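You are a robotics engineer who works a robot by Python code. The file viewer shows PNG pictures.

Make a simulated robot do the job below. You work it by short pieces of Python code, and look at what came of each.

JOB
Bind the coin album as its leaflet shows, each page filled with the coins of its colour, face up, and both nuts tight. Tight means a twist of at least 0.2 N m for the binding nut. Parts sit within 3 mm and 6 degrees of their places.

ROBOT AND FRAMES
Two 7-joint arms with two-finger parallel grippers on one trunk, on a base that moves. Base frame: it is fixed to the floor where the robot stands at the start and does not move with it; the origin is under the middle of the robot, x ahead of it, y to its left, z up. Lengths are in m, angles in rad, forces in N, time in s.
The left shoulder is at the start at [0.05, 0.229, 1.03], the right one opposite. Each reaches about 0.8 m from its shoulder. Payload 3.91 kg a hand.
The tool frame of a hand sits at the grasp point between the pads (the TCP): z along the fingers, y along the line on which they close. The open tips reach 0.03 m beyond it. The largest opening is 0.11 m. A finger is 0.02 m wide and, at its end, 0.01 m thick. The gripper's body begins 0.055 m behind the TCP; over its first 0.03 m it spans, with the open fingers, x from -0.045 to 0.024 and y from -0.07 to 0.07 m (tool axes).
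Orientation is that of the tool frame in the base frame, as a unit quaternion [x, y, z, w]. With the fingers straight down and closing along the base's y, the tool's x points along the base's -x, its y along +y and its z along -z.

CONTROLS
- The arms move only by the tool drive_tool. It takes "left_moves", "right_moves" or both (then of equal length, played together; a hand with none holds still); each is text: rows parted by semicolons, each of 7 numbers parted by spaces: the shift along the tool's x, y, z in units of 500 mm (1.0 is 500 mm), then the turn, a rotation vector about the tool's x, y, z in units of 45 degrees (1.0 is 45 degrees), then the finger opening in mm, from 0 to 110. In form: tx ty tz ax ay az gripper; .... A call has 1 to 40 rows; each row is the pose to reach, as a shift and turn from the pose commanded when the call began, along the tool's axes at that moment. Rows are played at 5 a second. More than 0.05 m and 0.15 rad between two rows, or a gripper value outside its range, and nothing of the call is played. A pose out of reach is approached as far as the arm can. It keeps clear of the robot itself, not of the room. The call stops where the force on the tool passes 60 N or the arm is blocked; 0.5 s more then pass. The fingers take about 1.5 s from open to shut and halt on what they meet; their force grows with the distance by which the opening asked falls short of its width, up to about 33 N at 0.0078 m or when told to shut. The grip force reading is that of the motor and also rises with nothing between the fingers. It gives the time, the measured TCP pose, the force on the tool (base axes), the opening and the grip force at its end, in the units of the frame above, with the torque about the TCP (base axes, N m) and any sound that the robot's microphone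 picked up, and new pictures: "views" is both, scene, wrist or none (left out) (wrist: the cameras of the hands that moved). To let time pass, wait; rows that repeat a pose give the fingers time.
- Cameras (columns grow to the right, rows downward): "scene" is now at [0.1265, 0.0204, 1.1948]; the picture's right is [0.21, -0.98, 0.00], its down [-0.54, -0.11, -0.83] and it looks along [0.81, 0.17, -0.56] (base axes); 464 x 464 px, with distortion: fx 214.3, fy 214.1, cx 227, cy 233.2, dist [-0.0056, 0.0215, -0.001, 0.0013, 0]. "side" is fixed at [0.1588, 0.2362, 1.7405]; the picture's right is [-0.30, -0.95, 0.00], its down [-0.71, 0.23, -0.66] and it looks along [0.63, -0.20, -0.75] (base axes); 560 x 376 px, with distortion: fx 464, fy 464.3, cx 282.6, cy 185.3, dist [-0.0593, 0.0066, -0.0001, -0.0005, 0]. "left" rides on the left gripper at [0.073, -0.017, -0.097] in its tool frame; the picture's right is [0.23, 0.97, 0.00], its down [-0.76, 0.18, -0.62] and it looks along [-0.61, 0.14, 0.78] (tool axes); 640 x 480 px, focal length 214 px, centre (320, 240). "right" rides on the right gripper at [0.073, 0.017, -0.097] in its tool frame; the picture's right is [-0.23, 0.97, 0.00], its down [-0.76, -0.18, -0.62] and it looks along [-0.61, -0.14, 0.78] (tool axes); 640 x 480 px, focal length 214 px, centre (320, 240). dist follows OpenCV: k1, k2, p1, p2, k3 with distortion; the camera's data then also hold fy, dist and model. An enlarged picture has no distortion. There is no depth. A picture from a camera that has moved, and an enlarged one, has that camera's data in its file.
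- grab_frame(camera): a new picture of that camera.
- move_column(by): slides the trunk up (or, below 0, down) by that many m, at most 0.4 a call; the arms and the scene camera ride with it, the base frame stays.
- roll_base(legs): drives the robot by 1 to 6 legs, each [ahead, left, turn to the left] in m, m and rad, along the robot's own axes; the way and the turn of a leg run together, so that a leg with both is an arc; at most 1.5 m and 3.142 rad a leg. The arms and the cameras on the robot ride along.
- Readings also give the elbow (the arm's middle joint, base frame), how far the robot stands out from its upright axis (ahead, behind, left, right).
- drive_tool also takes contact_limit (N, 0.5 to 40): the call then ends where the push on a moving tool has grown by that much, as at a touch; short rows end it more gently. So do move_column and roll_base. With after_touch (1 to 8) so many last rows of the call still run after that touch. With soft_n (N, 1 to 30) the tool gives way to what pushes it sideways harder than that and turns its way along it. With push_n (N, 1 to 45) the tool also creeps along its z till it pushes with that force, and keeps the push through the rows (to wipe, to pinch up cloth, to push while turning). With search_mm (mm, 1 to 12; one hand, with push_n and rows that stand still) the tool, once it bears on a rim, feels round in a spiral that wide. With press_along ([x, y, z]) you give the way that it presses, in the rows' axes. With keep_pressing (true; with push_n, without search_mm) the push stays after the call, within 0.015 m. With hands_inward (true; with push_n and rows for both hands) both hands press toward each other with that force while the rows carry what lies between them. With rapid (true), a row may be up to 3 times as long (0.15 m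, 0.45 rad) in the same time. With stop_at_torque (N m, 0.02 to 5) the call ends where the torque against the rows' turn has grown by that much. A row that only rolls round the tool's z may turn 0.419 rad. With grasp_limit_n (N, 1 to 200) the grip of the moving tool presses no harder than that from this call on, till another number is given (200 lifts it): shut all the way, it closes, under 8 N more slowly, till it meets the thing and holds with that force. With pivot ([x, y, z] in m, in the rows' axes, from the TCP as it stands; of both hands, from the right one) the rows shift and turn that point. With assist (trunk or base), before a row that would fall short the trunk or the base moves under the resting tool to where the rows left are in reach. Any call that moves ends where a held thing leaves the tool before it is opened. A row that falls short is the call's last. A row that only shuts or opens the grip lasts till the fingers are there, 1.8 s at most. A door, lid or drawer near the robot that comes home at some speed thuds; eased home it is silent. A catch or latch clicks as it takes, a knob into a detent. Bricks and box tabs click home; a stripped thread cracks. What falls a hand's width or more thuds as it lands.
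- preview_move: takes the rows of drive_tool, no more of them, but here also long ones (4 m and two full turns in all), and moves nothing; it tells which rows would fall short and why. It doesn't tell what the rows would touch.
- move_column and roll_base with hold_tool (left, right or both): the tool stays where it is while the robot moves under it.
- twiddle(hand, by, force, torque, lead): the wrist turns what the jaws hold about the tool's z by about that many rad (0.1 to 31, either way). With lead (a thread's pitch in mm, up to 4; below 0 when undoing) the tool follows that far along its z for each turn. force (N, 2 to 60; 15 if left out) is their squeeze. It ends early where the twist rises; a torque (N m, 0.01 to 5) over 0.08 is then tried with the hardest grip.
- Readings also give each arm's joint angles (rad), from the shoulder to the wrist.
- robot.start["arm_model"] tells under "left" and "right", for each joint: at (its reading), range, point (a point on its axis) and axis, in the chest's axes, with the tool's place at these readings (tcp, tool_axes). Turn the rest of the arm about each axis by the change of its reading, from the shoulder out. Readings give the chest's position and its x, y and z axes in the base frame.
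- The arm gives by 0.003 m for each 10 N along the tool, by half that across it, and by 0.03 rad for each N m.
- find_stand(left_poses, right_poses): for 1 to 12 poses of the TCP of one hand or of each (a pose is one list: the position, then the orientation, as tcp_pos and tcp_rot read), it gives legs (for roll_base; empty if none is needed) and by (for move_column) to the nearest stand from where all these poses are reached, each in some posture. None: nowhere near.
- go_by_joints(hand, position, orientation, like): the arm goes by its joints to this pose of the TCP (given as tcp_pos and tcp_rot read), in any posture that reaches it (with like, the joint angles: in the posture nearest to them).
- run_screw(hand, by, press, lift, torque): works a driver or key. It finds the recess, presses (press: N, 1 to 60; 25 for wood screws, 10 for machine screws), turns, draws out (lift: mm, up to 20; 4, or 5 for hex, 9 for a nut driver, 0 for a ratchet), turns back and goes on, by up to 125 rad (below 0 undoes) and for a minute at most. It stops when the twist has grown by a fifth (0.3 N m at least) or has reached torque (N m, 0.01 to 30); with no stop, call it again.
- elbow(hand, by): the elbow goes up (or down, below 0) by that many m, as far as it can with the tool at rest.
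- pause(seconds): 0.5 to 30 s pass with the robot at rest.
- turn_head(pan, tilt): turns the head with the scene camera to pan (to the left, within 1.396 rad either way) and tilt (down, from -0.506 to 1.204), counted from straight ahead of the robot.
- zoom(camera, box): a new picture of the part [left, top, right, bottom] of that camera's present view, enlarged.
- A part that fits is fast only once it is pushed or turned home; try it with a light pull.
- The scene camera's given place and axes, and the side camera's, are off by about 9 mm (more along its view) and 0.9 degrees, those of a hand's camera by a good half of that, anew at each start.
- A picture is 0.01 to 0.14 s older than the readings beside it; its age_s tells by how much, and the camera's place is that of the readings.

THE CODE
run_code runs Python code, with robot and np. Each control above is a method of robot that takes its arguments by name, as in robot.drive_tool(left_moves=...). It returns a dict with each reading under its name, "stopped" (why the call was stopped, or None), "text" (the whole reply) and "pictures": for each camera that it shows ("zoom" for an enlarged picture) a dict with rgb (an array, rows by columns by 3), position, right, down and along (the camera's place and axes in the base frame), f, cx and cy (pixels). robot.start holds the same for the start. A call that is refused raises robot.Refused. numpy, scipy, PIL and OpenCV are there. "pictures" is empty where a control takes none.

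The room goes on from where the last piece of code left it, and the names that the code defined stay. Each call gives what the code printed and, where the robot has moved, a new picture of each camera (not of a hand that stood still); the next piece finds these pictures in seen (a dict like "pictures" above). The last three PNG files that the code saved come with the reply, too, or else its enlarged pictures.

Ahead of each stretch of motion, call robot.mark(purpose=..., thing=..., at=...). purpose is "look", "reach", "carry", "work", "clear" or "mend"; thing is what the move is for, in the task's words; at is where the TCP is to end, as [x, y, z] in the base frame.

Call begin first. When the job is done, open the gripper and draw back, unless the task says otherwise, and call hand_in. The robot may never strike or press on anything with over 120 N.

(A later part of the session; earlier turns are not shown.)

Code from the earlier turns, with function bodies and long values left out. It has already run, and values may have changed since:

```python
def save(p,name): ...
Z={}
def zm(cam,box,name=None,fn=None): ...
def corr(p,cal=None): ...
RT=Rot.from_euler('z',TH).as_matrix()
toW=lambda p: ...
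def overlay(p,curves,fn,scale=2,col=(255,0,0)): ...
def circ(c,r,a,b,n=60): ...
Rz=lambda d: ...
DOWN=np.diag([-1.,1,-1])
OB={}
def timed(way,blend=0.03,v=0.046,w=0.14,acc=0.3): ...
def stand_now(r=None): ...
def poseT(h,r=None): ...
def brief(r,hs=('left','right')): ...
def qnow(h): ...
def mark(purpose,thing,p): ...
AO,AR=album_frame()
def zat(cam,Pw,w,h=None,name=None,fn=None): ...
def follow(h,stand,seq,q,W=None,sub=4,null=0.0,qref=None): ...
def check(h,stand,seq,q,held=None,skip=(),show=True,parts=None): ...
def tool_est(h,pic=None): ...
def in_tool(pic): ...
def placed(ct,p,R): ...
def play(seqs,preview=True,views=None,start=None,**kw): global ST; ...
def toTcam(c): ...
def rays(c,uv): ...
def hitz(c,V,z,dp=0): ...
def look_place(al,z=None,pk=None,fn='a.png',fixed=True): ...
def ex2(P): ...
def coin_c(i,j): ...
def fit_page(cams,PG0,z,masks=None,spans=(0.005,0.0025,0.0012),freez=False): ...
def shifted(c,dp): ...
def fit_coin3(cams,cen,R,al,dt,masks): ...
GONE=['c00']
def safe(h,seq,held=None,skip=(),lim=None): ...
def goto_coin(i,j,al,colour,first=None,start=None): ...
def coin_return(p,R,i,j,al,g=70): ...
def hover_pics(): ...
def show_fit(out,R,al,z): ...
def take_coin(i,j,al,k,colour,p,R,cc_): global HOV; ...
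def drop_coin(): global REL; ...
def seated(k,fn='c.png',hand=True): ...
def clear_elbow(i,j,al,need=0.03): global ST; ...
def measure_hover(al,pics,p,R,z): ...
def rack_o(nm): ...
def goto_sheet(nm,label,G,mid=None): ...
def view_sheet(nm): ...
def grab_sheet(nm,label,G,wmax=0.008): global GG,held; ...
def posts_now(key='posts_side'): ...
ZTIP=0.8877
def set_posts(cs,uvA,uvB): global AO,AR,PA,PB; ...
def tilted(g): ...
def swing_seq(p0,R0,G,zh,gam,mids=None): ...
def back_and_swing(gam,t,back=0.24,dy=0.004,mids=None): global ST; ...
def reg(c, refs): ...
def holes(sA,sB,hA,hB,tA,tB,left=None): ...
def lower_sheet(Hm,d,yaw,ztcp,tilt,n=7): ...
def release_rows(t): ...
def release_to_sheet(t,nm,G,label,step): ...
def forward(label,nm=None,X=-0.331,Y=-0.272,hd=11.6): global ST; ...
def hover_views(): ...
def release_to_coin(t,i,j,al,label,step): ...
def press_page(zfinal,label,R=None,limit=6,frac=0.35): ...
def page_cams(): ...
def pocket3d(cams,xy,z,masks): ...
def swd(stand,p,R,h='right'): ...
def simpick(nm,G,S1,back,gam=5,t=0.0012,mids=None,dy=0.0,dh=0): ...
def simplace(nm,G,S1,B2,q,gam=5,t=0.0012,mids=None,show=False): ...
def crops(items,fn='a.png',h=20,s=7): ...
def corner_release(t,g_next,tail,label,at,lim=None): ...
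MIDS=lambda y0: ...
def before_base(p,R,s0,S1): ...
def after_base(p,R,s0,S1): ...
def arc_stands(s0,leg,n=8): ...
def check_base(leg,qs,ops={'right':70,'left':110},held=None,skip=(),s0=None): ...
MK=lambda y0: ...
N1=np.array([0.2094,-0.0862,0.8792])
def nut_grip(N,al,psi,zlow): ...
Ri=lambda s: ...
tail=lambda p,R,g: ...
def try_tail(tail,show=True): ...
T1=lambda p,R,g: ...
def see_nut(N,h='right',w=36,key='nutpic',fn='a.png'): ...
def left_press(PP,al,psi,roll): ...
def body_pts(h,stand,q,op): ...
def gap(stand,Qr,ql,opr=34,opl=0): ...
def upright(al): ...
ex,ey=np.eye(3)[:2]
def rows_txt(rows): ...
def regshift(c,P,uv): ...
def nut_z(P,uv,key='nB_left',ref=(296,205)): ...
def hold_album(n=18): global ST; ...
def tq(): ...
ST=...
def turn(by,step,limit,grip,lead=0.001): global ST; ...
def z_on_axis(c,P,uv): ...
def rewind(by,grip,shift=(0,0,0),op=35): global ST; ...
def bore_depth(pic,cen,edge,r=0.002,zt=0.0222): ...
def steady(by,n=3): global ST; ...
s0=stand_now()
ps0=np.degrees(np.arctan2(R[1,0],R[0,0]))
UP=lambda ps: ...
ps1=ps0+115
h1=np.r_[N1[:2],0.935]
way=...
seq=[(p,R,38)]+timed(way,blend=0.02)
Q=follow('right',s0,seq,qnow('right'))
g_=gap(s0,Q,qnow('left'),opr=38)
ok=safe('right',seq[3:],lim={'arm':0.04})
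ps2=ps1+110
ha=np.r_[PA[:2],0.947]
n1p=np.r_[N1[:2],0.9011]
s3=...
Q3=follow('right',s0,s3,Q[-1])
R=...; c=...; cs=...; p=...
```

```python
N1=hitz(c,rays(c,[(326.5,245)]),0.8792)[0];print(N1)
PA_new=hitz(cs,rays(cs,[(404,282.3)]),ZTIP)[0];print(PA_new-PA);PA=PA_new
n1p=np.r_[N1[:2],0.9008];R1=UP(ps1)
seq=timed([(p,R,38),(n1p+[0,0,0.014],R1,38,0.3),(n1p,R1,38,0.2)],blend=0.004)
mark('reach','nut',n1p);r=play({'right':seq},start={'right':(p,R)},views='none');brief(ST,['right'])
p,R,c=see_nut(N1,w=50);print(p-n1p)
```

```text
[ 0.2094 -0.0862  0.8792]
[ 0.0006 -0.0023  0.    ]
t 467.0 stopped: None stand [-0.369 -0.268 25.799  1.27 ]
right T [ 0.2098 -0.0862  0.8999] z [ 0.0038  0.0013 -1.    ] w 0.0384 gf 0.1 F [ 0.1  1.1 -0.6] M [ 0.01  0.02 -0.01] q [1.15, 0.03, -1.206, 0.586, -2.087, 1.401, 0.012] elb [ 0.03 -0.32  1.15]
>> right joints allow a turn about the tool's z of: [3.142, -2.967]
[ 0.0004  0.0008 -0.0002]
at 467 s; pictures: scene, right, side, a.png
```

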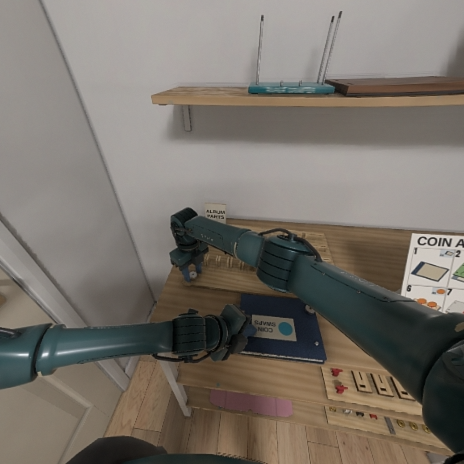

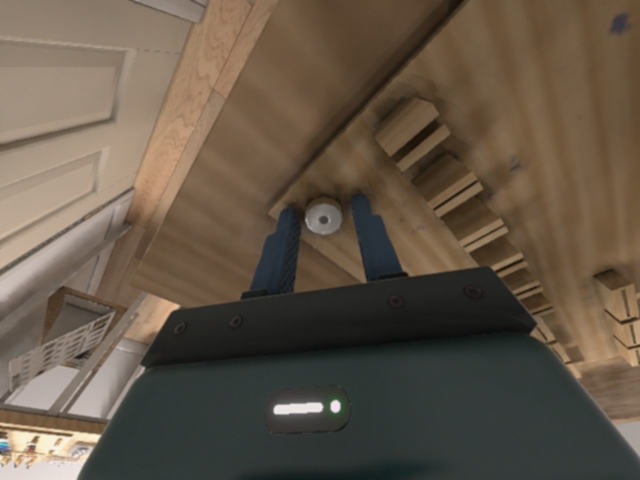

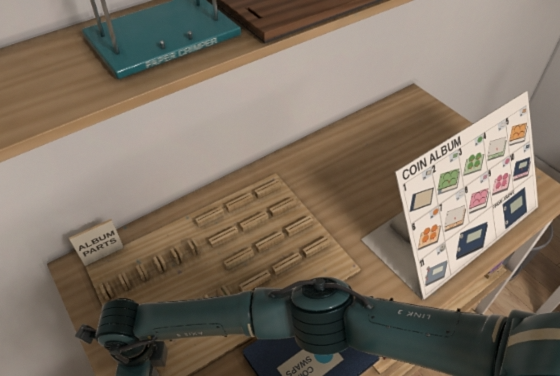

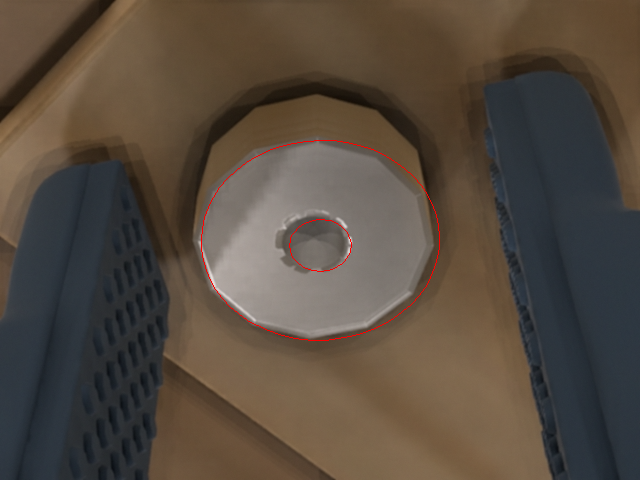

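```python
nt=hitz(c,rays(c,[(314,242.5)]),0.8792)[0];off=R.T@(nt-p);print('nut top in tool',np.round(off*1000,1))
d=R@np.array([off[0]-0.0004,0,0]);d[2]=0;print('shift',np.round(d*1000,1));pg_=n1p+d
rows=[(pg_,R1,38),(pg_,R1,38)] if np.linalg.norm(d)>0.0006 else []
if not rows: pg_=n1p
r=play({'right':rows+[(pg_,R1,0)]},start={'right':(n1p,R1)},views='none',grasp_limit_n=16);brief(ST,['right'])
if not ST['stopped'] and 0.021<ST['right_gripper_width']<0.027:
    ps2=ps1+125;ha=np.r_[PA[:2],0.947]
    seq=timed([(pg_,R1,0),(pg_+[0.003,0,0.035],UP(ps1+5),0,0.7),(np.array([0.215,-0.34,0.96]),UP(ps1+70),0),(ha+[0.03,0,0.005],UP(ps2-10),0),(ha,UP(ps2),0,0.6)],blend=0.02)
    Q=follow('right',stand_now(),seq,qnow('right'));g_=gap(stand_now(),Q,qnow('left'),opr=24);print(g_)
    if safe('right',[(a,b,24) for a,b,g in seq[1:]],lim={'arm':0.04}) and g_.min()>30:
        mark('carry','nut',np.r_[PA[:2],0.921]);r=play({'right':seq},start={'right':(pg_,R1)},views='none');brief(ST,['right','left'])
        pic=zm('right',[275,165,375,240],'hovA','a.png');zat('scene',toW(PA+[0,0,0.015]),44,name='hA_scene',fn='b.png');zat('side',toW(PA+[0,0,0.015]),44,name='hA_side',fn='c.png')
```

```text
nut top in tool [-0.4 -0.5 21.4]
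shift [-0.4 -0.6  0. ]
t 468.7 stopped: None stand [-0.369 -0.268 25.799  1.27 ]
right T [ 0.2093 -0.0865  0.8995] z [ 0.0063 -0.     -1.    ] w 0.0242 gf 14.7 F [-0.3 -0.8  0.1] M [ 0.03  0.01 -0.02] q [1.147, 0.037, -1.21, 0.6, -2.091, 1.401, 0.021] elb [ 0.03 -0.32  1.15]
>> right joints allow a turn about the tool's z of: [3.142, -2.967]
[ 84  85  81  89  91  86  90  85  98 120 104  87  81  74  65  80  75  71  70  71]
19 rows; err 0.0; marg 0.21 j4@18; fing 30 posts@18; body 98 slots@0; cam 130 slots@0; wrist 143 leaflet@15; arm 88 leaflet@8 | elb [-0.05 -0.71  1.24]
t 473.1 stopped: None stand [-0.369 -0.268 25.799  1.27 ]
right T [ 0.0265 -0.4378  0.9458] z [ 0.0075  0.0089 -0.9999] w 0.0242 gf 14.8 F [-0.5  0.3  0.2] M [0.02 0.02 0.01] q [0.787, 1.47, -1.302, 2.307, -1.986, 1.241, -1.798] elb [-0.05 -0.71  1.24]
left T [ 0.0266 -0.2667  0.909 ] z [ 0.4559 -0.572  -0.6819] w 0.0002 gf 23.8 F [-1.5  2.  18. ] M [-0.1  -0.28  0.06] q [1.148, 0.122, -1.881, 1.634, -2.492, 0.511, 2.34] elb [-0.18  0.1   1.14]
>> right joints allow a turn about the tool's z of: [4.712, -1.222]
at 473 s; pictures: scene, right, side, a.png, b.png, c.png
```

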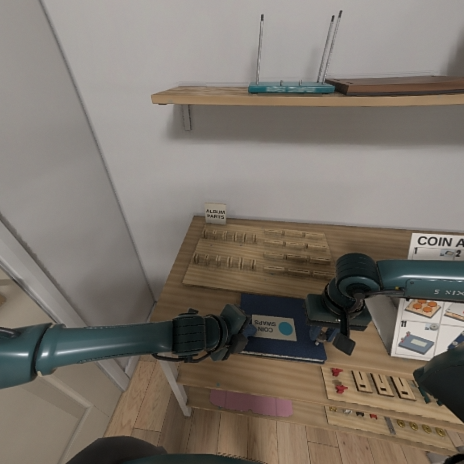

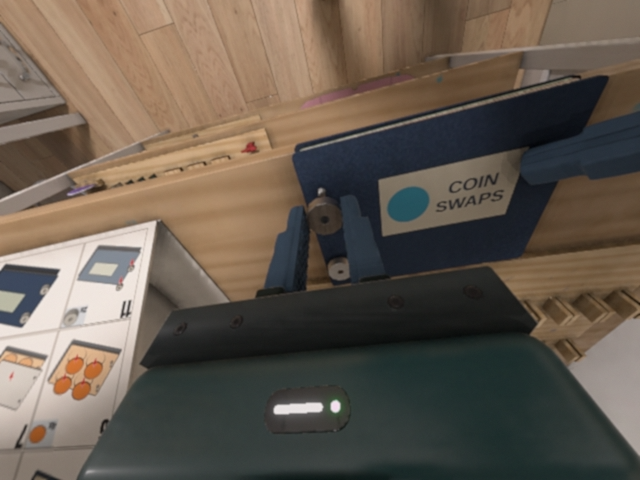

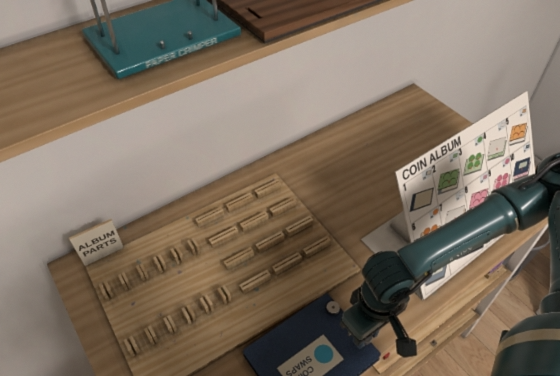

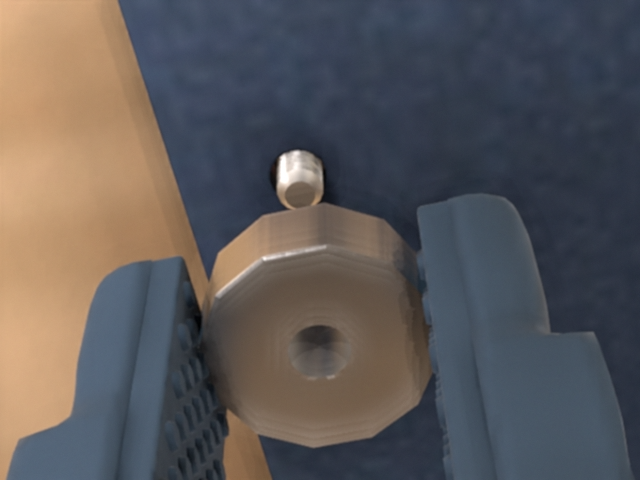

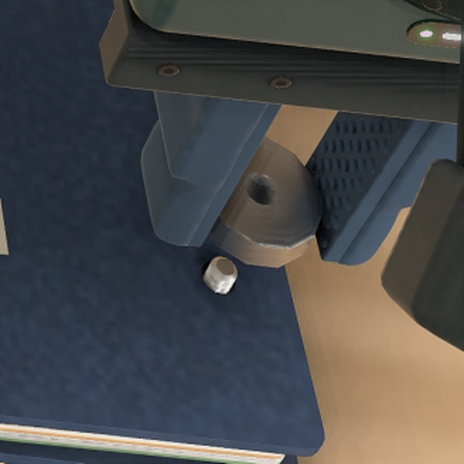

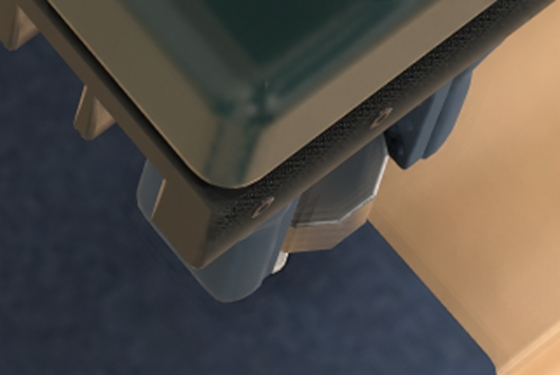

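```python
p,R=tool_est('right',Z['hovA']);cr=placed(in_tool(Z['hovA']),p,R);print(p,R[:,2])
crops([('hovA',(300.5,194)),('hovA',(320,351)),('hA_scene',(224.5,266)),('hA_scene',(260,189))],'a.png',h=36,s=4)
ch=toTcam(corr(Z['hA_scene']))
for zt in (0.0205,0.0212,0.0219):
    nt=hitz(cr,rays(cr,[(320,351)]),p[2]-zt)[0];tip=hitz(cr,rays(cr,[(300.5,194)]),ZTIP)[0]
    th=hitz(ch,rays(ch,[(224.5,266)]),ZTIP)[0];nh=hitz(ch,rays(ch,[(260,189)]),p[2]-zt)[0]
    print(zt,'in tool',np.round(R.T@(nt-p)*1000,1),'hand: tip-nut',np.round((tip-nt)*1000,1),'head: tip-nut',np.round((th-nh)*1000,1),tip,th)
zat('left',toW(PA+[0,0,0.015]),50,name='hA_left',fn='b.png')
```

```text
[ 0.0266 -0.4378  0.9461] [ 0.0056  0.0084 -0.9999]
0.0205 in tool [ 0.1  0.2 20.5] hand: tip-nut [  0.8  -1.9 -37.9] head: tip-nut [  0.9  -2.3 -37.9] [ 0.0274 -0.4393  0.8877] [ 0.0276 -0.4387  0.8877]
0.0212 in tool [-0.3  0.1 21.2] hand: tip-nut [  0.4  -1.8 -37.2] head: tip-nut [  0.6  -2.  -37.2] [ 0.0274 -0.4393  0.8877] [ 0.0276 -0.4387  0.8877]
0.0219 in tool [-0.8  0.  21.9] hand: tip-nut [ -0.1  -1.7 -36.5] head: tip-nut [  0.2  -1.8 -36.5] [ 0.0274 -0.4393  0.8877] [ 0.0276 -0.4387  0.8877]
at 473 s; pictures: a.png, b.png
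```

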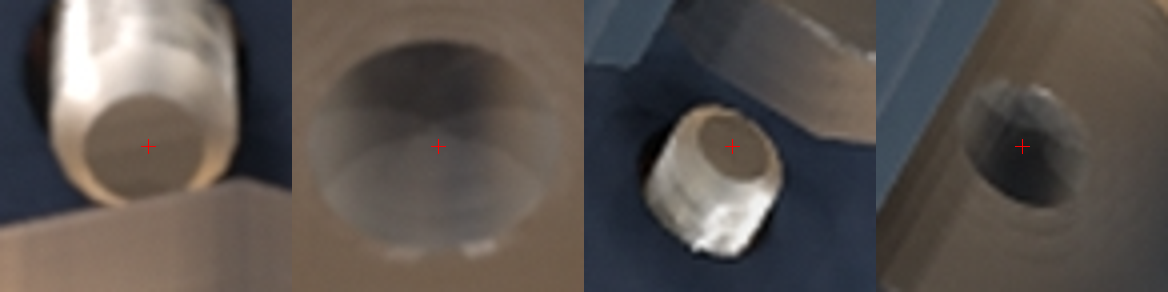

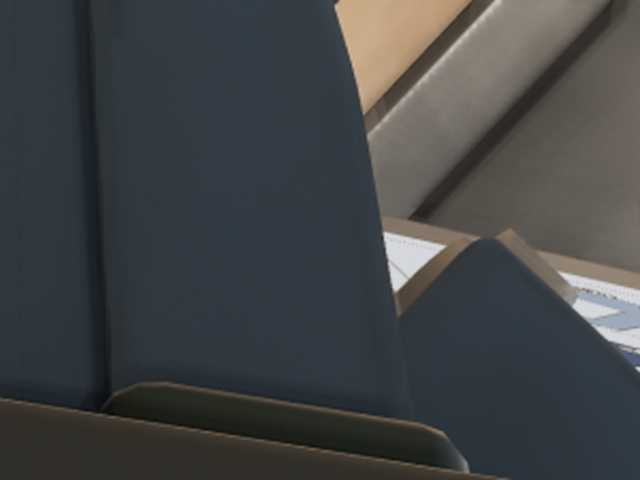

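```python
dw=np.array([0.0005,-0.0019,-(p[2]-0.0212-0.012-ZTIP-0.003)]);d=R.T@dw;print(dw)
rows=[(d*np.array([min(1,s*1.5),min(1,s*1.5),s]),-a,0) for s,a in ((0.25,0.14),(0.6,0.28),(0.88,0.42),(1,0.56))]
txt=rows_txt(rows);t=robot.preview_move(right_moves=txt)['text'];print(t[:200])
if 'every row is in reach' in t:
    mark('carry','nut',np.r_[PA[:2],0.922]);ST=robot.drive_tool(right_moves=txt,views='none');brief(ST,['right'])
    zm('right',[275,165,375,240],'nA','a.png');zat('scene',toW(PA+[0,0,0.015]),44,name='nA_scene');p,R=tool_est('right');print(p)
    dhA=regshift(ch,PA,(224.7,265.5));c=shifted(toTcam(corr(Z['nA_scene'])),dhA);top=np.r_[PA[:2],p[2]-0.0212]
    overlay(c,[circ(top,0.0033,ex,ey),circ(top,0.0128,ex,ey)],'b.png',scale=2)
```

```text
[ 0.0005 -0.0019 -0.0222]
every row is in reach
t 474.2 stopped: None stand [-0.369 -0.268 25.799  1.27 ]
right T [ 0.0272 -0.4401  0.9232] z [ 0.0072  0.0069 -0.9999] w 0.0242 gf 14.5 F [-0.1 -0.5  0.5] M [-0.02 -0.02 -0.01] q [0.749, 1.442, -1.333, 2.265, -2.042, 1.196, -2.356] elb [-0.05 -0.71  1.23]
>> right joints allow a turn about the tool's z of: [5.236, -0.524]
[ 0.0272 -0.4399  0.9238]
at 474 s; pictures: scene, right, side, a.png, b.png
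```

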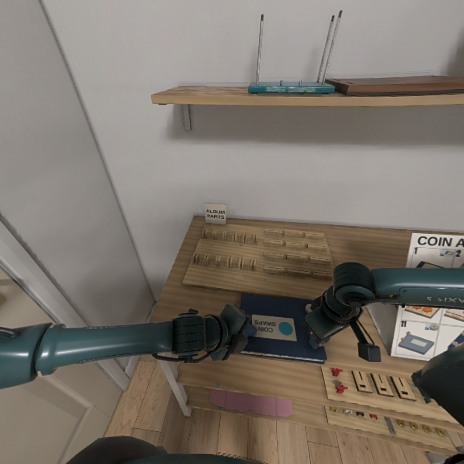

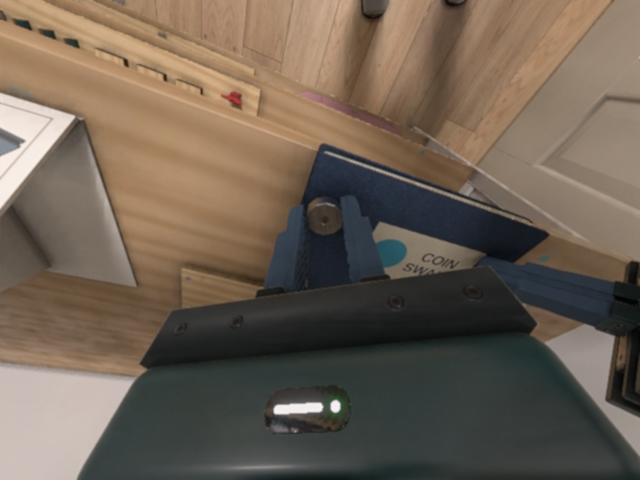

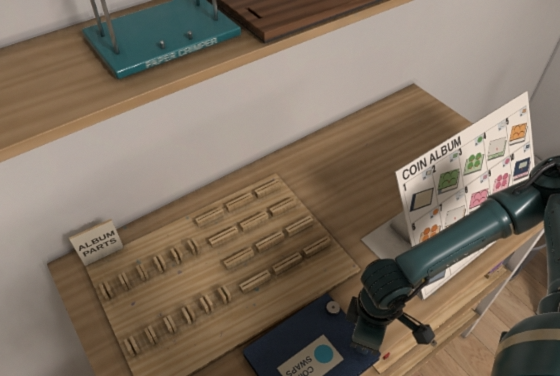

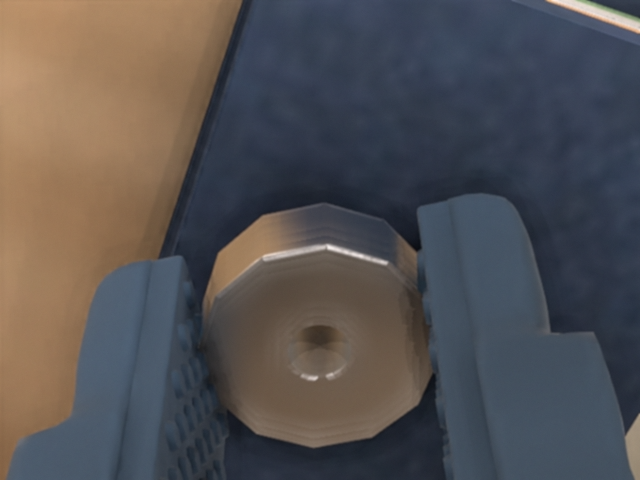

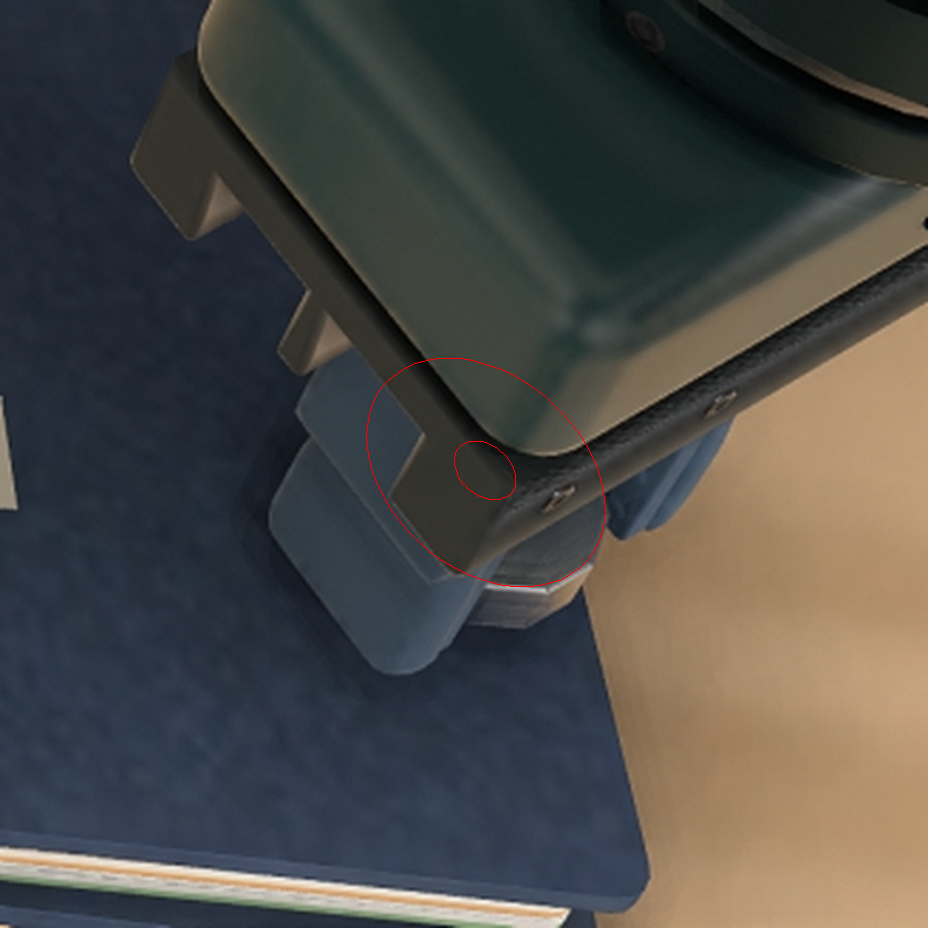

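```python
p,R=tool_est('right');d=R.T@np.array([0.0002,0.0002,-0.001]);z0=p[2]
rows=[(d,0,0)]*3+[(d,a,0) for a in np.r_[0.15,0.45,np.arange(0.85,4.9,0.4),5.1]]
txt=rows_txt(rows);t=robot.preview_move(right_moves=txt)['text'];print(t[:200])
if 'every row is in reach' in t:
    mark('work','nut',np.r_[PA[:2],0.92]);ST=robot.drive_tool(right_moves=txt,push_n=4,views='none');brief(ST,['right','left'])
    p,R=tool_est('right');print('sank',round((z0-p[2])*1000,1),p)
    zm('right',[305,200,345,230],'boreA','a.png');zat('scene',toW(PA+[0,0,0.005]),40,name='nA_scene',fn='b.png')
```

```text
every row is in reach
t 478.4 stopped: None stand [-0.37  -0.268 25.799  1.27 ]
right T [ 0.0278 -0.4405  0.9168] z [ 0.0043  0.0011 -1.    ] w 0.0236 gf 15.4 F [-1.8 -1.2  4.1] M [-0.01  0.04  0.03] q [0.428, 1.407, -1.004, 2.25, -2.073, 1.239, 2.73] elb [-0.05 -0.71  1.22]
left T [ 0.0266 -0.2668  0.909 ] z [ 0.4559 -0.572  -0.6819] w 0.0002 gf 22.9 F [-0.3  1.5 17.5] M [-0.09 -0.29  0.03] q [1.148, 0.122, -1.881, 1.632, -2.492, 0.511, 2.34] elb [-0.18  0.1   1.14]
>> right joints allow a turn about the tool's z of: [0.175, -5.76]
sank 6.6 [ 0.0272 -0.4401  0.9172]
at 478 s; pictures: scene, right, side, a.png, b.png
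```

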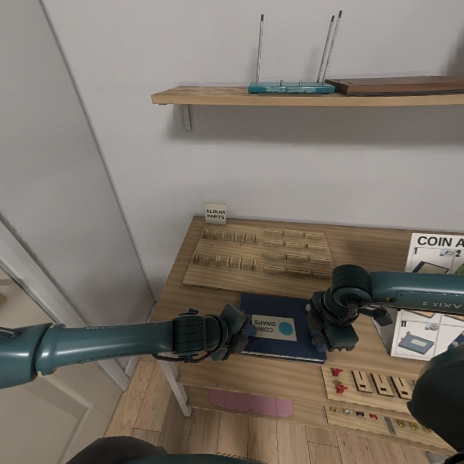

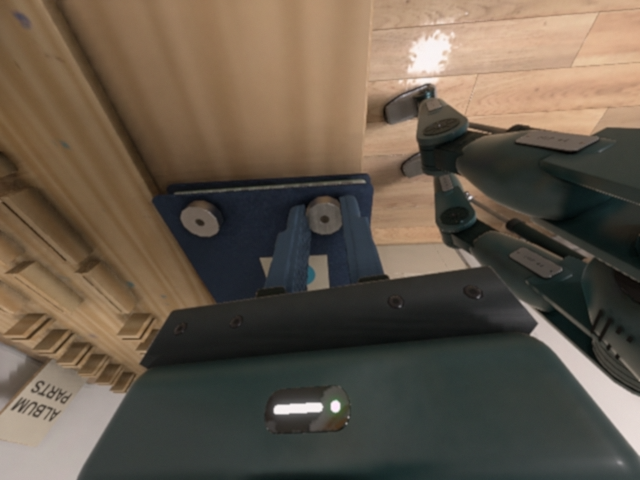

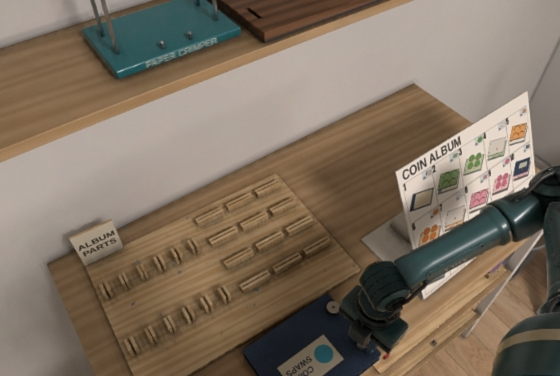

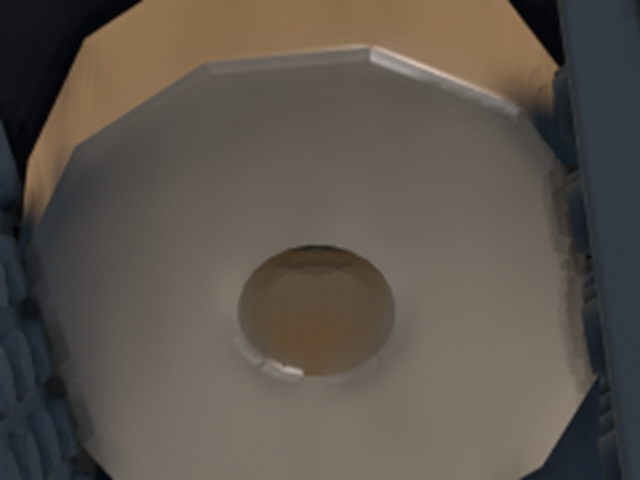

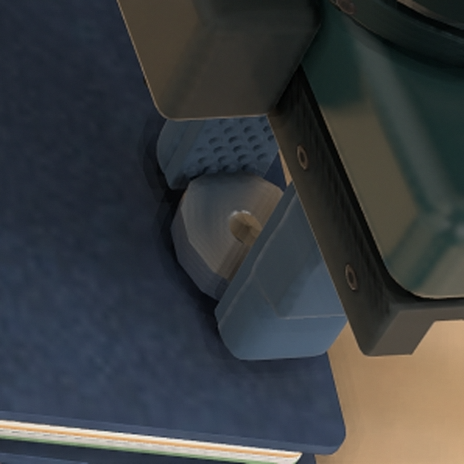

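```python
def turn2(by,step,limit,grip,lead=0.001):
    global ST
    n=int(np.ceil((by-0.3)/step));A=np.r_[0.15,np.linspace(0.15,by-0.15,n+1)[1:],by];q0=ST['right_joint angles'][6]
    ST=robot.drive_tool(right_moves=rows_txt([((0,0,lead*a/(2*np.pi)),a,0) for a in A]),stop_at_torque=limit,grasp_limit_n=grip,views='none')
    brief(ST,['right']);print('q7 moved',round(ST['right_joint angles'][6]-q0,3),'twist',round(tq(),3),'left F',ST['left_wrist_force']);return ST
def stroke(up=0.0,step=0.4,grip=14,by=np.pi*1.75):
    p,R=poseT('right');F=RT.T@np.array(ST['right_wrist_force']);sh=R.T@np.r_[F[:2]*0.00012,up]
    r=rewind(by,grip,shift=sh)
    if r is None or ST['stopped'] or not 0.021<ST['right_gripper_width']<0.027: return False
    turn2(by,step,0.2,grip);return not ST['stopped']
mark('work','nut',np.r_[PA[:2],0.915])
ok=stroke(up=0.0023)
if ok: ok=stroke()
zm('right',[305,200,345,230],'boreA','a.png');print(ok)
```

```text
t 483.8 stopped: None stand [-0.37  -0.268 25.795  1.269]
right T [ 0.0272 -0.4404  0.9191] z [ 0.0038  0.0076 -1.    ] w 0.0237 gf 12.8 F [-0.  -1.   1.7] M [-0.    0.05  0.  ] q [0.651, 1.429, -1.243, 2.253, -2.056, 1.201, -2.758] elb [-0.05 -0.71  1.22]
>> right joints allow a turn about the tool's z of: [5.76, -0.175]
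t 487.2 stopped: None stand [-0.37  -0.267 25.799  1.269]
right T [ 0.0278 -0.4411  0.9167] z [ 0.0074  0.0037 -1.    ] w 0.0237 gf 12.5 F [ 2.1 -0.4  1.8] M [0.   0.03 0.05] q [0.382, 1.403, -0.96, 2.25, -2.08, 1.241, 2.721] elb [-0.06 -0.71  1.21]
>> right joints allow a turn about the tool's z of: [0.175, -5.76]
q7 moved 5.479 twist 0.05 left F [-1.7, 1.6, 18.2]
t 492.1 stopped: None stand [-0.37  -0.267 25.791  1.269]
right T [ 0.0275 -0.4385  0.9158] z [ 0.0013  0.0025 -1.    ] w 0.0238 gf 12.5 F [-0.4 -1.5  0.1] M [-0.04  0.08 -0.02] q [0.613, 1.421, -1.208, 2.244, -2.059, 1.204, -2.765] elb [-0.05 -0.71  1.22]
>> right joints allow a turn about the tool's z of: [5.76, -0.175]
t 495.6 stopped: None stand [-0.369 -0.268 25.799  1.268]
right T [ 0.0267 -0.4399  0.9145] z [ 0.0045  0.0039 -1.    ] w 0.0237 gf 12.3 F [-1.5  0.4  0.7] M [-0.03  0.04  0.08] q [0.394, 1.405, -0.969, 2.25, -2.07, 1.241, 2.719] elb [-0.06 -0.71  1.21]
>> right joints allow a turn about the tool's z of: [0.175, -5.76]
q7 moved 5.484 twist 0.08 left F [-1.0, 0.0, 18.8]
True
at 496 s; pictures: scene, side, a.png
```

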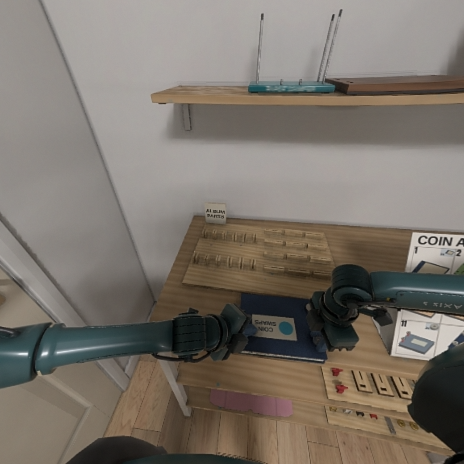

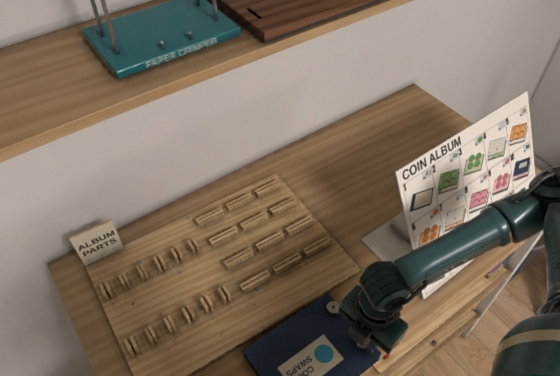

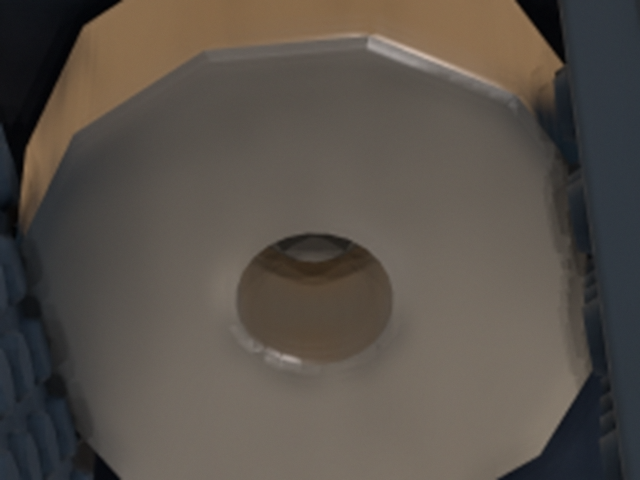

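```python
ok=stroke(up=0.002)
pic=zm('right',[305,200,345,230],'boreA','a.png')
if ok:
    ok=stroke(up=0.0005,step=0.16,grip=16)
    zm('right',[305,200,345,230],'boreA2','b.png')
print(ok,ST['stopped'])
```

```text
t 500.4 stopped: None stand [-0.369 -0.268 25.799  1.268]
right T [ 0.0275 -0.4398  0.9181] z [ 0.0063  0.0063 -1.    ] w 0.0237 gf 12.8 F [ 2.7 -1.   2.1] M [0.03 0.04 0.01] q [0.592, 1.428, -1.176, 2.255, -2.058, 1.21, -2.763] elb [-0.05 -0.71  1.22]
>> right joints allow a turn about the tool's z of: [5.76, -0.175]
t 503.8 stopped: None stand [-0.369 -0.268 25.799  1.267]
right T [ 0.0275 -0.4396  0.9158] z [ 0.003   0.0026 -1.    ] w 0.0237 gf 12.7 F [-0.5 -0.9 -0.5] M [ 0.02 -0.03  0.01] q [0.431, 1.41, -1.002, 2.253, -2.065, 1.244, 2.721] elb [-0.06 -0.71  1.21]
>> right joints allow a turn about the tool's z of: [0.175, -5.76]
q7 moved 5.484 twist 0.01 left F [-0.9, 0.9, 18.8]
t 508.6 stopped: None stand [-0.37  -0.266 25.799  1.266]
right T [ 0.0278 -0.4393  0.9156] z [ 0.0032  0.0032 -1.    ] w 0.0235 gf 16.1 F [ 1.9 -0.7  0.1] M [ 0.03 -0.09  0.02] q [0.628, 1.428, -1.215, 2.255, -2.054, 1.21, -2.761] elb [-0.05 -0.71  1.22]
>> right joints allow a turn about the tool's z of: [5.76, -0.175]
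t 517.3 stopped: None stand [-0.368 -0.268 25.791  1.272]
right T [ 0.0275 -0.4389  0.9172] z [ 0.003   0.0026 -1.    ] w 0.0235 gf 15.8 F [-0.8 -0.3  0.2] M [0.05 0.03 0.17] q [0.393, 1.398, -0.976, 2.243, -2.079, 1.237, 2.714] elb [-0.05 -0.71  1.21]
>> right joints allow a turn about the tool's z of: [0.175, -5.76]
q7 moved 5.475 twist 0.17 left F [0.7, 0.1, 17.3]
True None
at 517 s; pictures: scene, side, a.png, b.png
```

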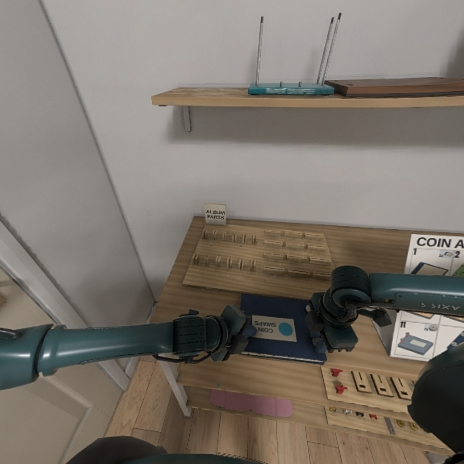

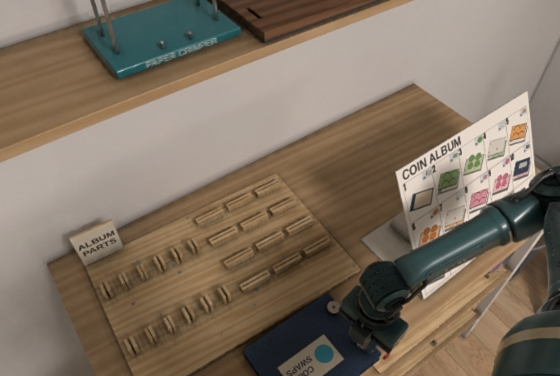

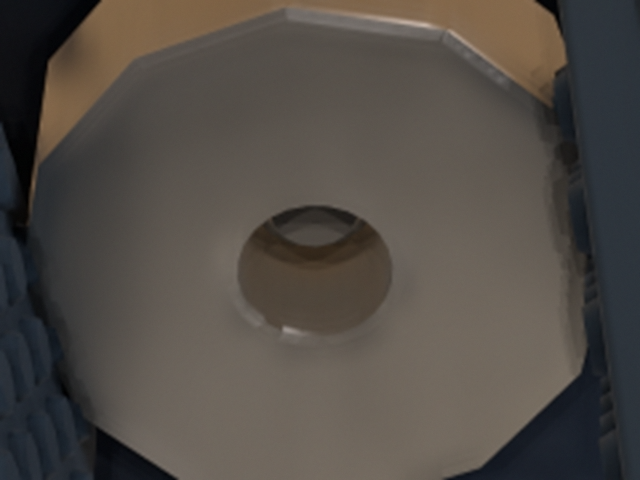

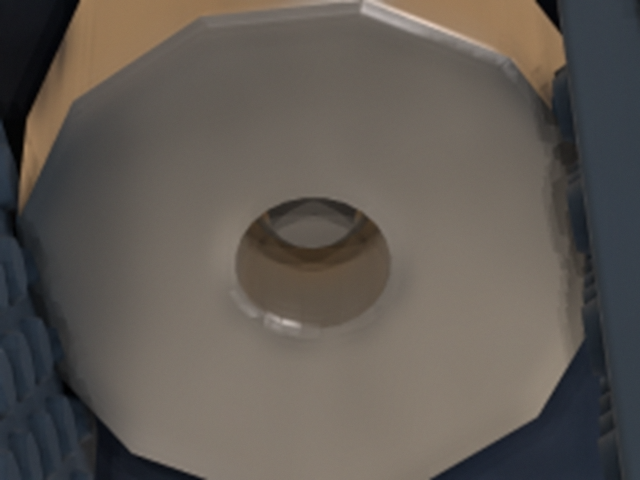

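```python
r=turn(0.16,0.02,0.2,200);print(ST['right_wrist_torque'],[l for l in ST['text'].split('\n') if 'sound' in l or 'crack' in l or 'heard' in l])
```

```text
t 519.2 stopped: None stand [-0.368 -0.268 25.799  1.272]
right T [ 0.0277 -0.4388  0.9172] z [ 0.006  0.002 -1.   ] w 0.0231 gf 32.0 F [-1.8 -0.4  0.1] M [0.   0.03 0.17] q [0.382, 1.396, -0.965, 2.243, -2.08, 1.241, 2.869] elb [-0.05 -0.71  1.21]
>> right joints allow a turn about the tool's z of: [0.175, -5.934]
turned 0.158 twist 0.17 left F [-0.7, 0.0, 17.2]
[-0.01, 0.03, 0.17] []
at 519 s; pictures: scene, right, side
```

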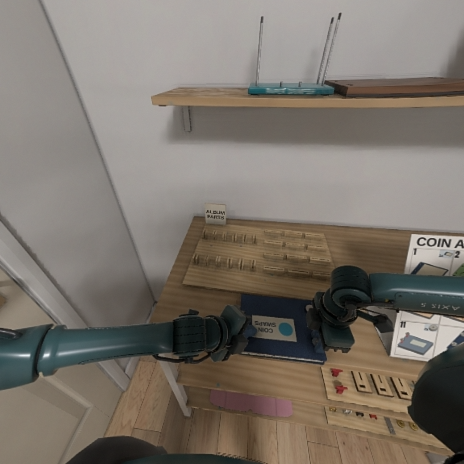

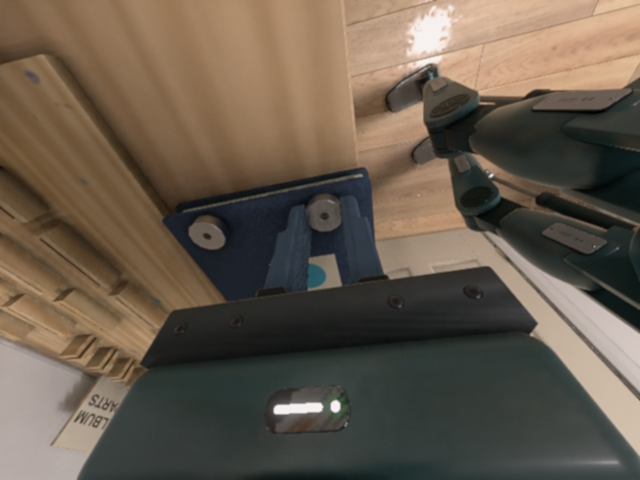

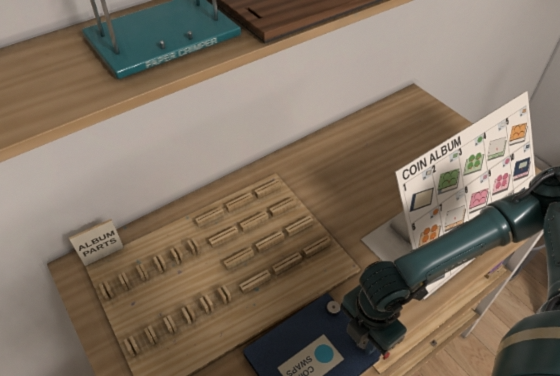

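```python
r=rewind(np.pi*0.75,17)
if r is not None and not ST['stopped'] and 0.021<ST['right_gripper_width']<0.027:
    r=turn(2.3,0.08,0.28,17);print(ST['right_wrist_torque'],[l for l in ST['text'].split('\n') if 'sound' in l or 'crack' in l or 'heard' in l])
zm('right',[305,200,345,230],'boreA2','b.png')
```

```text
t 522.8 stopped: None stand [-0.368 -0.268 25.799  1.272]
right T [ 0.0279 -0.439   0.9167] z [ 0.0068  0.0058 -1.    ] w 0.0237 gf 16.3 F [ 2.7 -2.8 -1.1] M [0.04 0.06 0.01] q [0.449, 1.407, -1.04, 2.243, -2.08, 1.222, 0.529] elb [-0.06 -0.71  1.22]
>> right joints allow a turn about the tool's z of: [2.443, -3.491]
t 531.2 stopped: None stand [-0.369 -0.266 25.799  1.271]
right T [ 0.0273 -0.4385  0.9171] z [ 0.0056 -0.0007 -1.    ] w 0.0235 gf 15.8 F [-1.4 -1.   1.4] M [-0.01  0.03  0.05] q [0.372, 1.395, -0.951, 2.246, -2.082, 1.248, 2.822] elb [-0.06 -0.71  1.21]
>> right joints allow a turn about the tool's z of: [0.175, -5.76]
turned 2.301 twist 0.05 left F [-1.4, 1.7, 18.1]
[-0.02, 0.02, 0.05] []
at 531 s; pictures: scene, side, b.png
```

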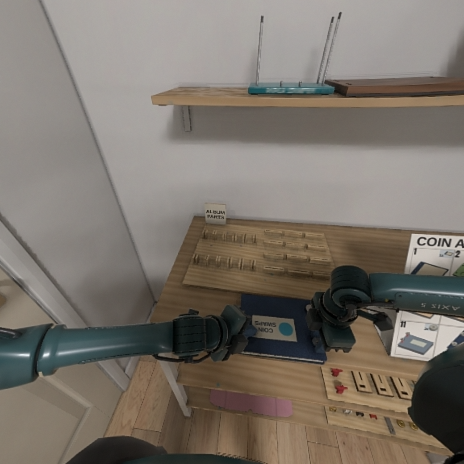

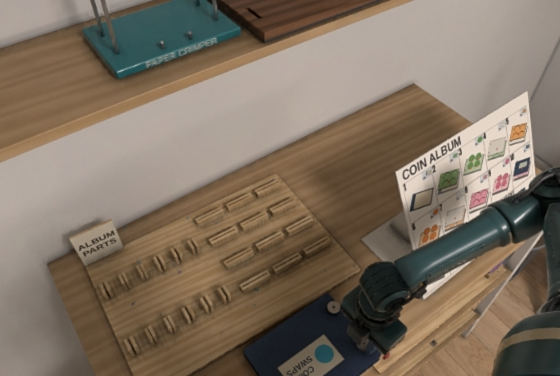

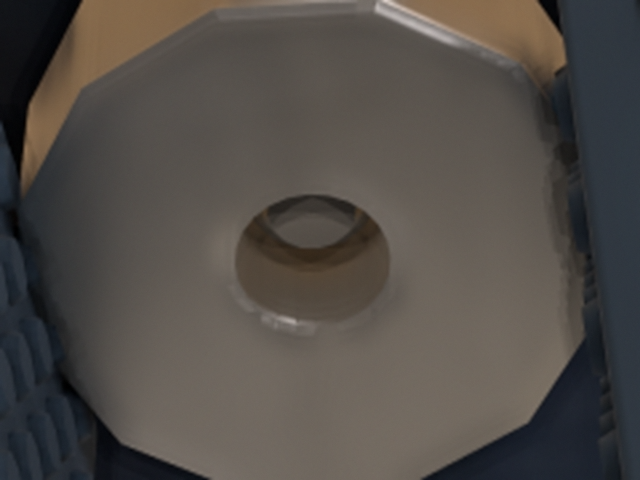

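```python
r=turn(0.15,0.012,0.3,200);print(ST['right_wrist_torque'],[l for l in ST['text'].split('\n') if 'sound' in l or 'crack' in l or 'heard' in l])
zm('right',[305,200,345,230],'boreA3','b.png')
```

```text
t 534.9 stopped: stopped in row 13 (right hand): the torque grew by the amount asked; the commanded pose is now the measured one stand [-0.369 -0.266 25.791  1.271]
right T [ 0.0273 -0.4389  0.9171] z [ 0.0076  0.0101 -0.9999] w 0.0234 gf 32.3 F [-1.5 -0.1  0.8] M [-0.03  0.06  0.07] q [0.36, 1.401, -0.942, 2.248, -2.082, 1.232, 2.939] elb [-0.06 -0.71  1.21]
>> right joints allow a turn about the tool's z of: [0.0, -5.934]
>> stopped in row 13 (right hand): the torque grew by the amount asked; the commanded pose is now the measured one
turned 0.118 twist 0.07 left F [-0.6, -1.0, 18.5]
[-0.05, 0.05, 0.07] []
at 535 s; pictures: scene, right, side, b.png
```

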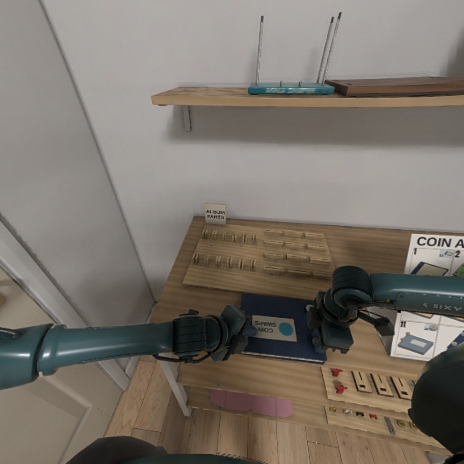

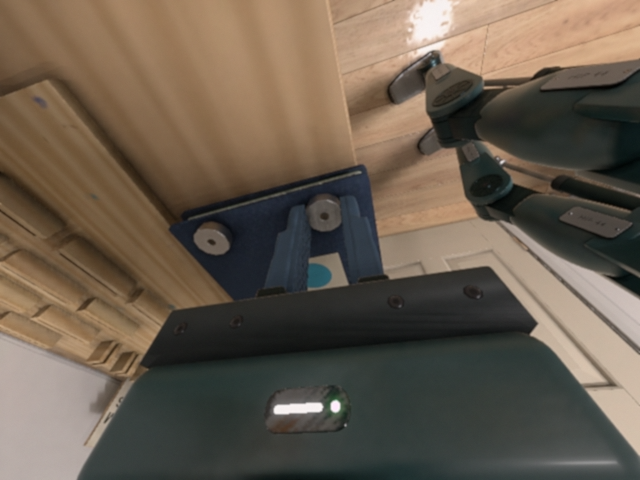

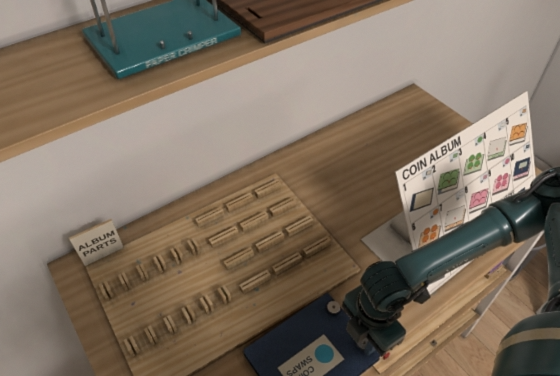

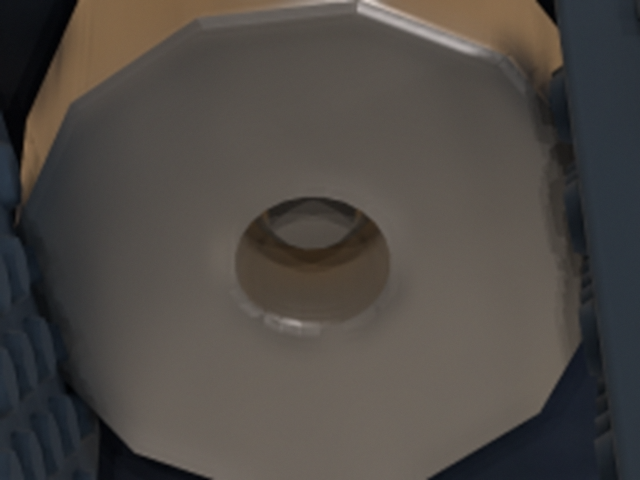

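```python
t2=steady(0.008)
```

```text
asked 0.008 q7 moved 0.0 twist 0.03 [-0.03, 0.03, 0.03] F [-0.1, -0.8, 1.7] w 0.0231 None []
at 536 s; pictures: scene, side
```

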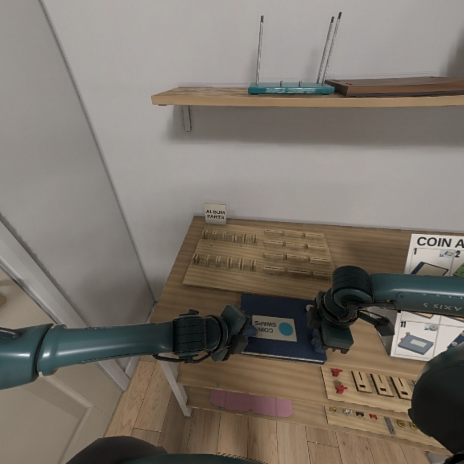

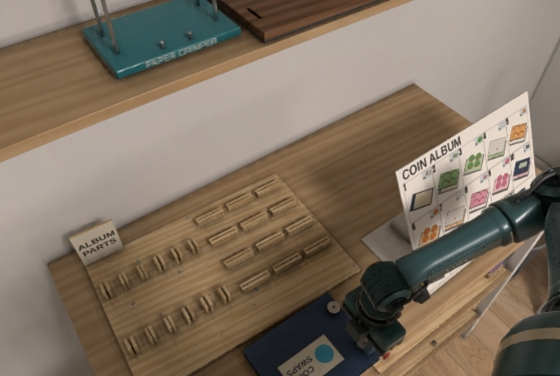

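```python
t2=steady(0.008);print(ST['right_joint angles'])
```

```text
asked 0.008 q7 moved 0.002 twist 0.201 [-0.01, -0.04, 0.2] F [1.3, -1.1, 1.3] w 0.0231 None []
[0.358, 1.401, -0.941, 2.248, -2.082, 1.232, 2.941]
at 537 s; pictures: scene, side
```

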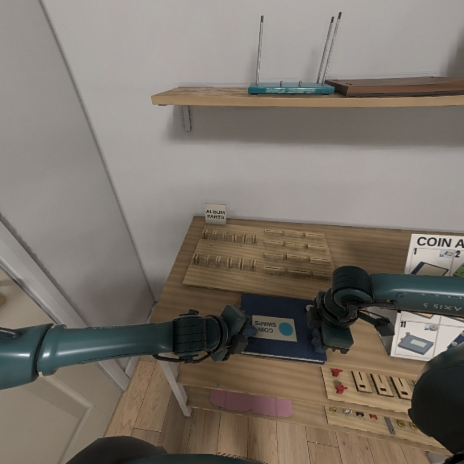

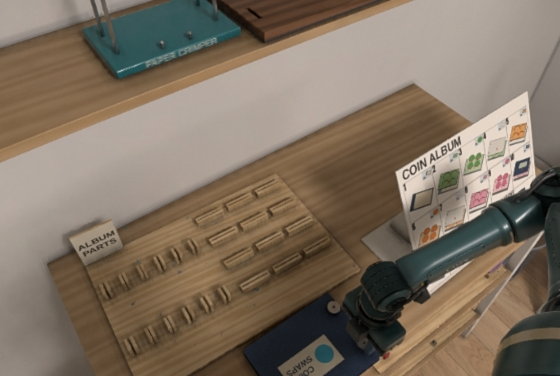

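```python
t2=steady(0.007);print(ST['right_joint angles'])
```

```text
asked 0.007 q7 moved 0.005 twist 0.38 [-0.02, 0.04, 0.38] F [-0.6, -0.9, 2.4] w 0.0232 None []
[0.358, 1.401, -0.941, 2.248, -2.084, 1.234, 2.946]
at 538 s; pictures: scene, side
```

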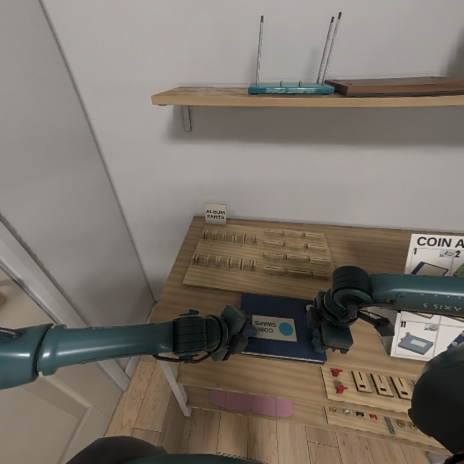

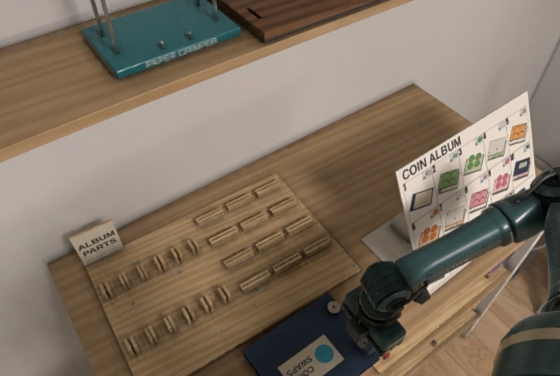

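```python
p,R=tool_est('right');ZN=0.8877+0.0043
p,R,c=see_nut(np.r_[PB[0],PB[1]-0.0025,ZN],w=40);print(p,np.degrees(np.arctan2(R[1,0],R[0,0])))
```

```text
[ 0.0262 -0.4391  0.9165] -93.01040026542717
at 538 s; pictures: a.png
```

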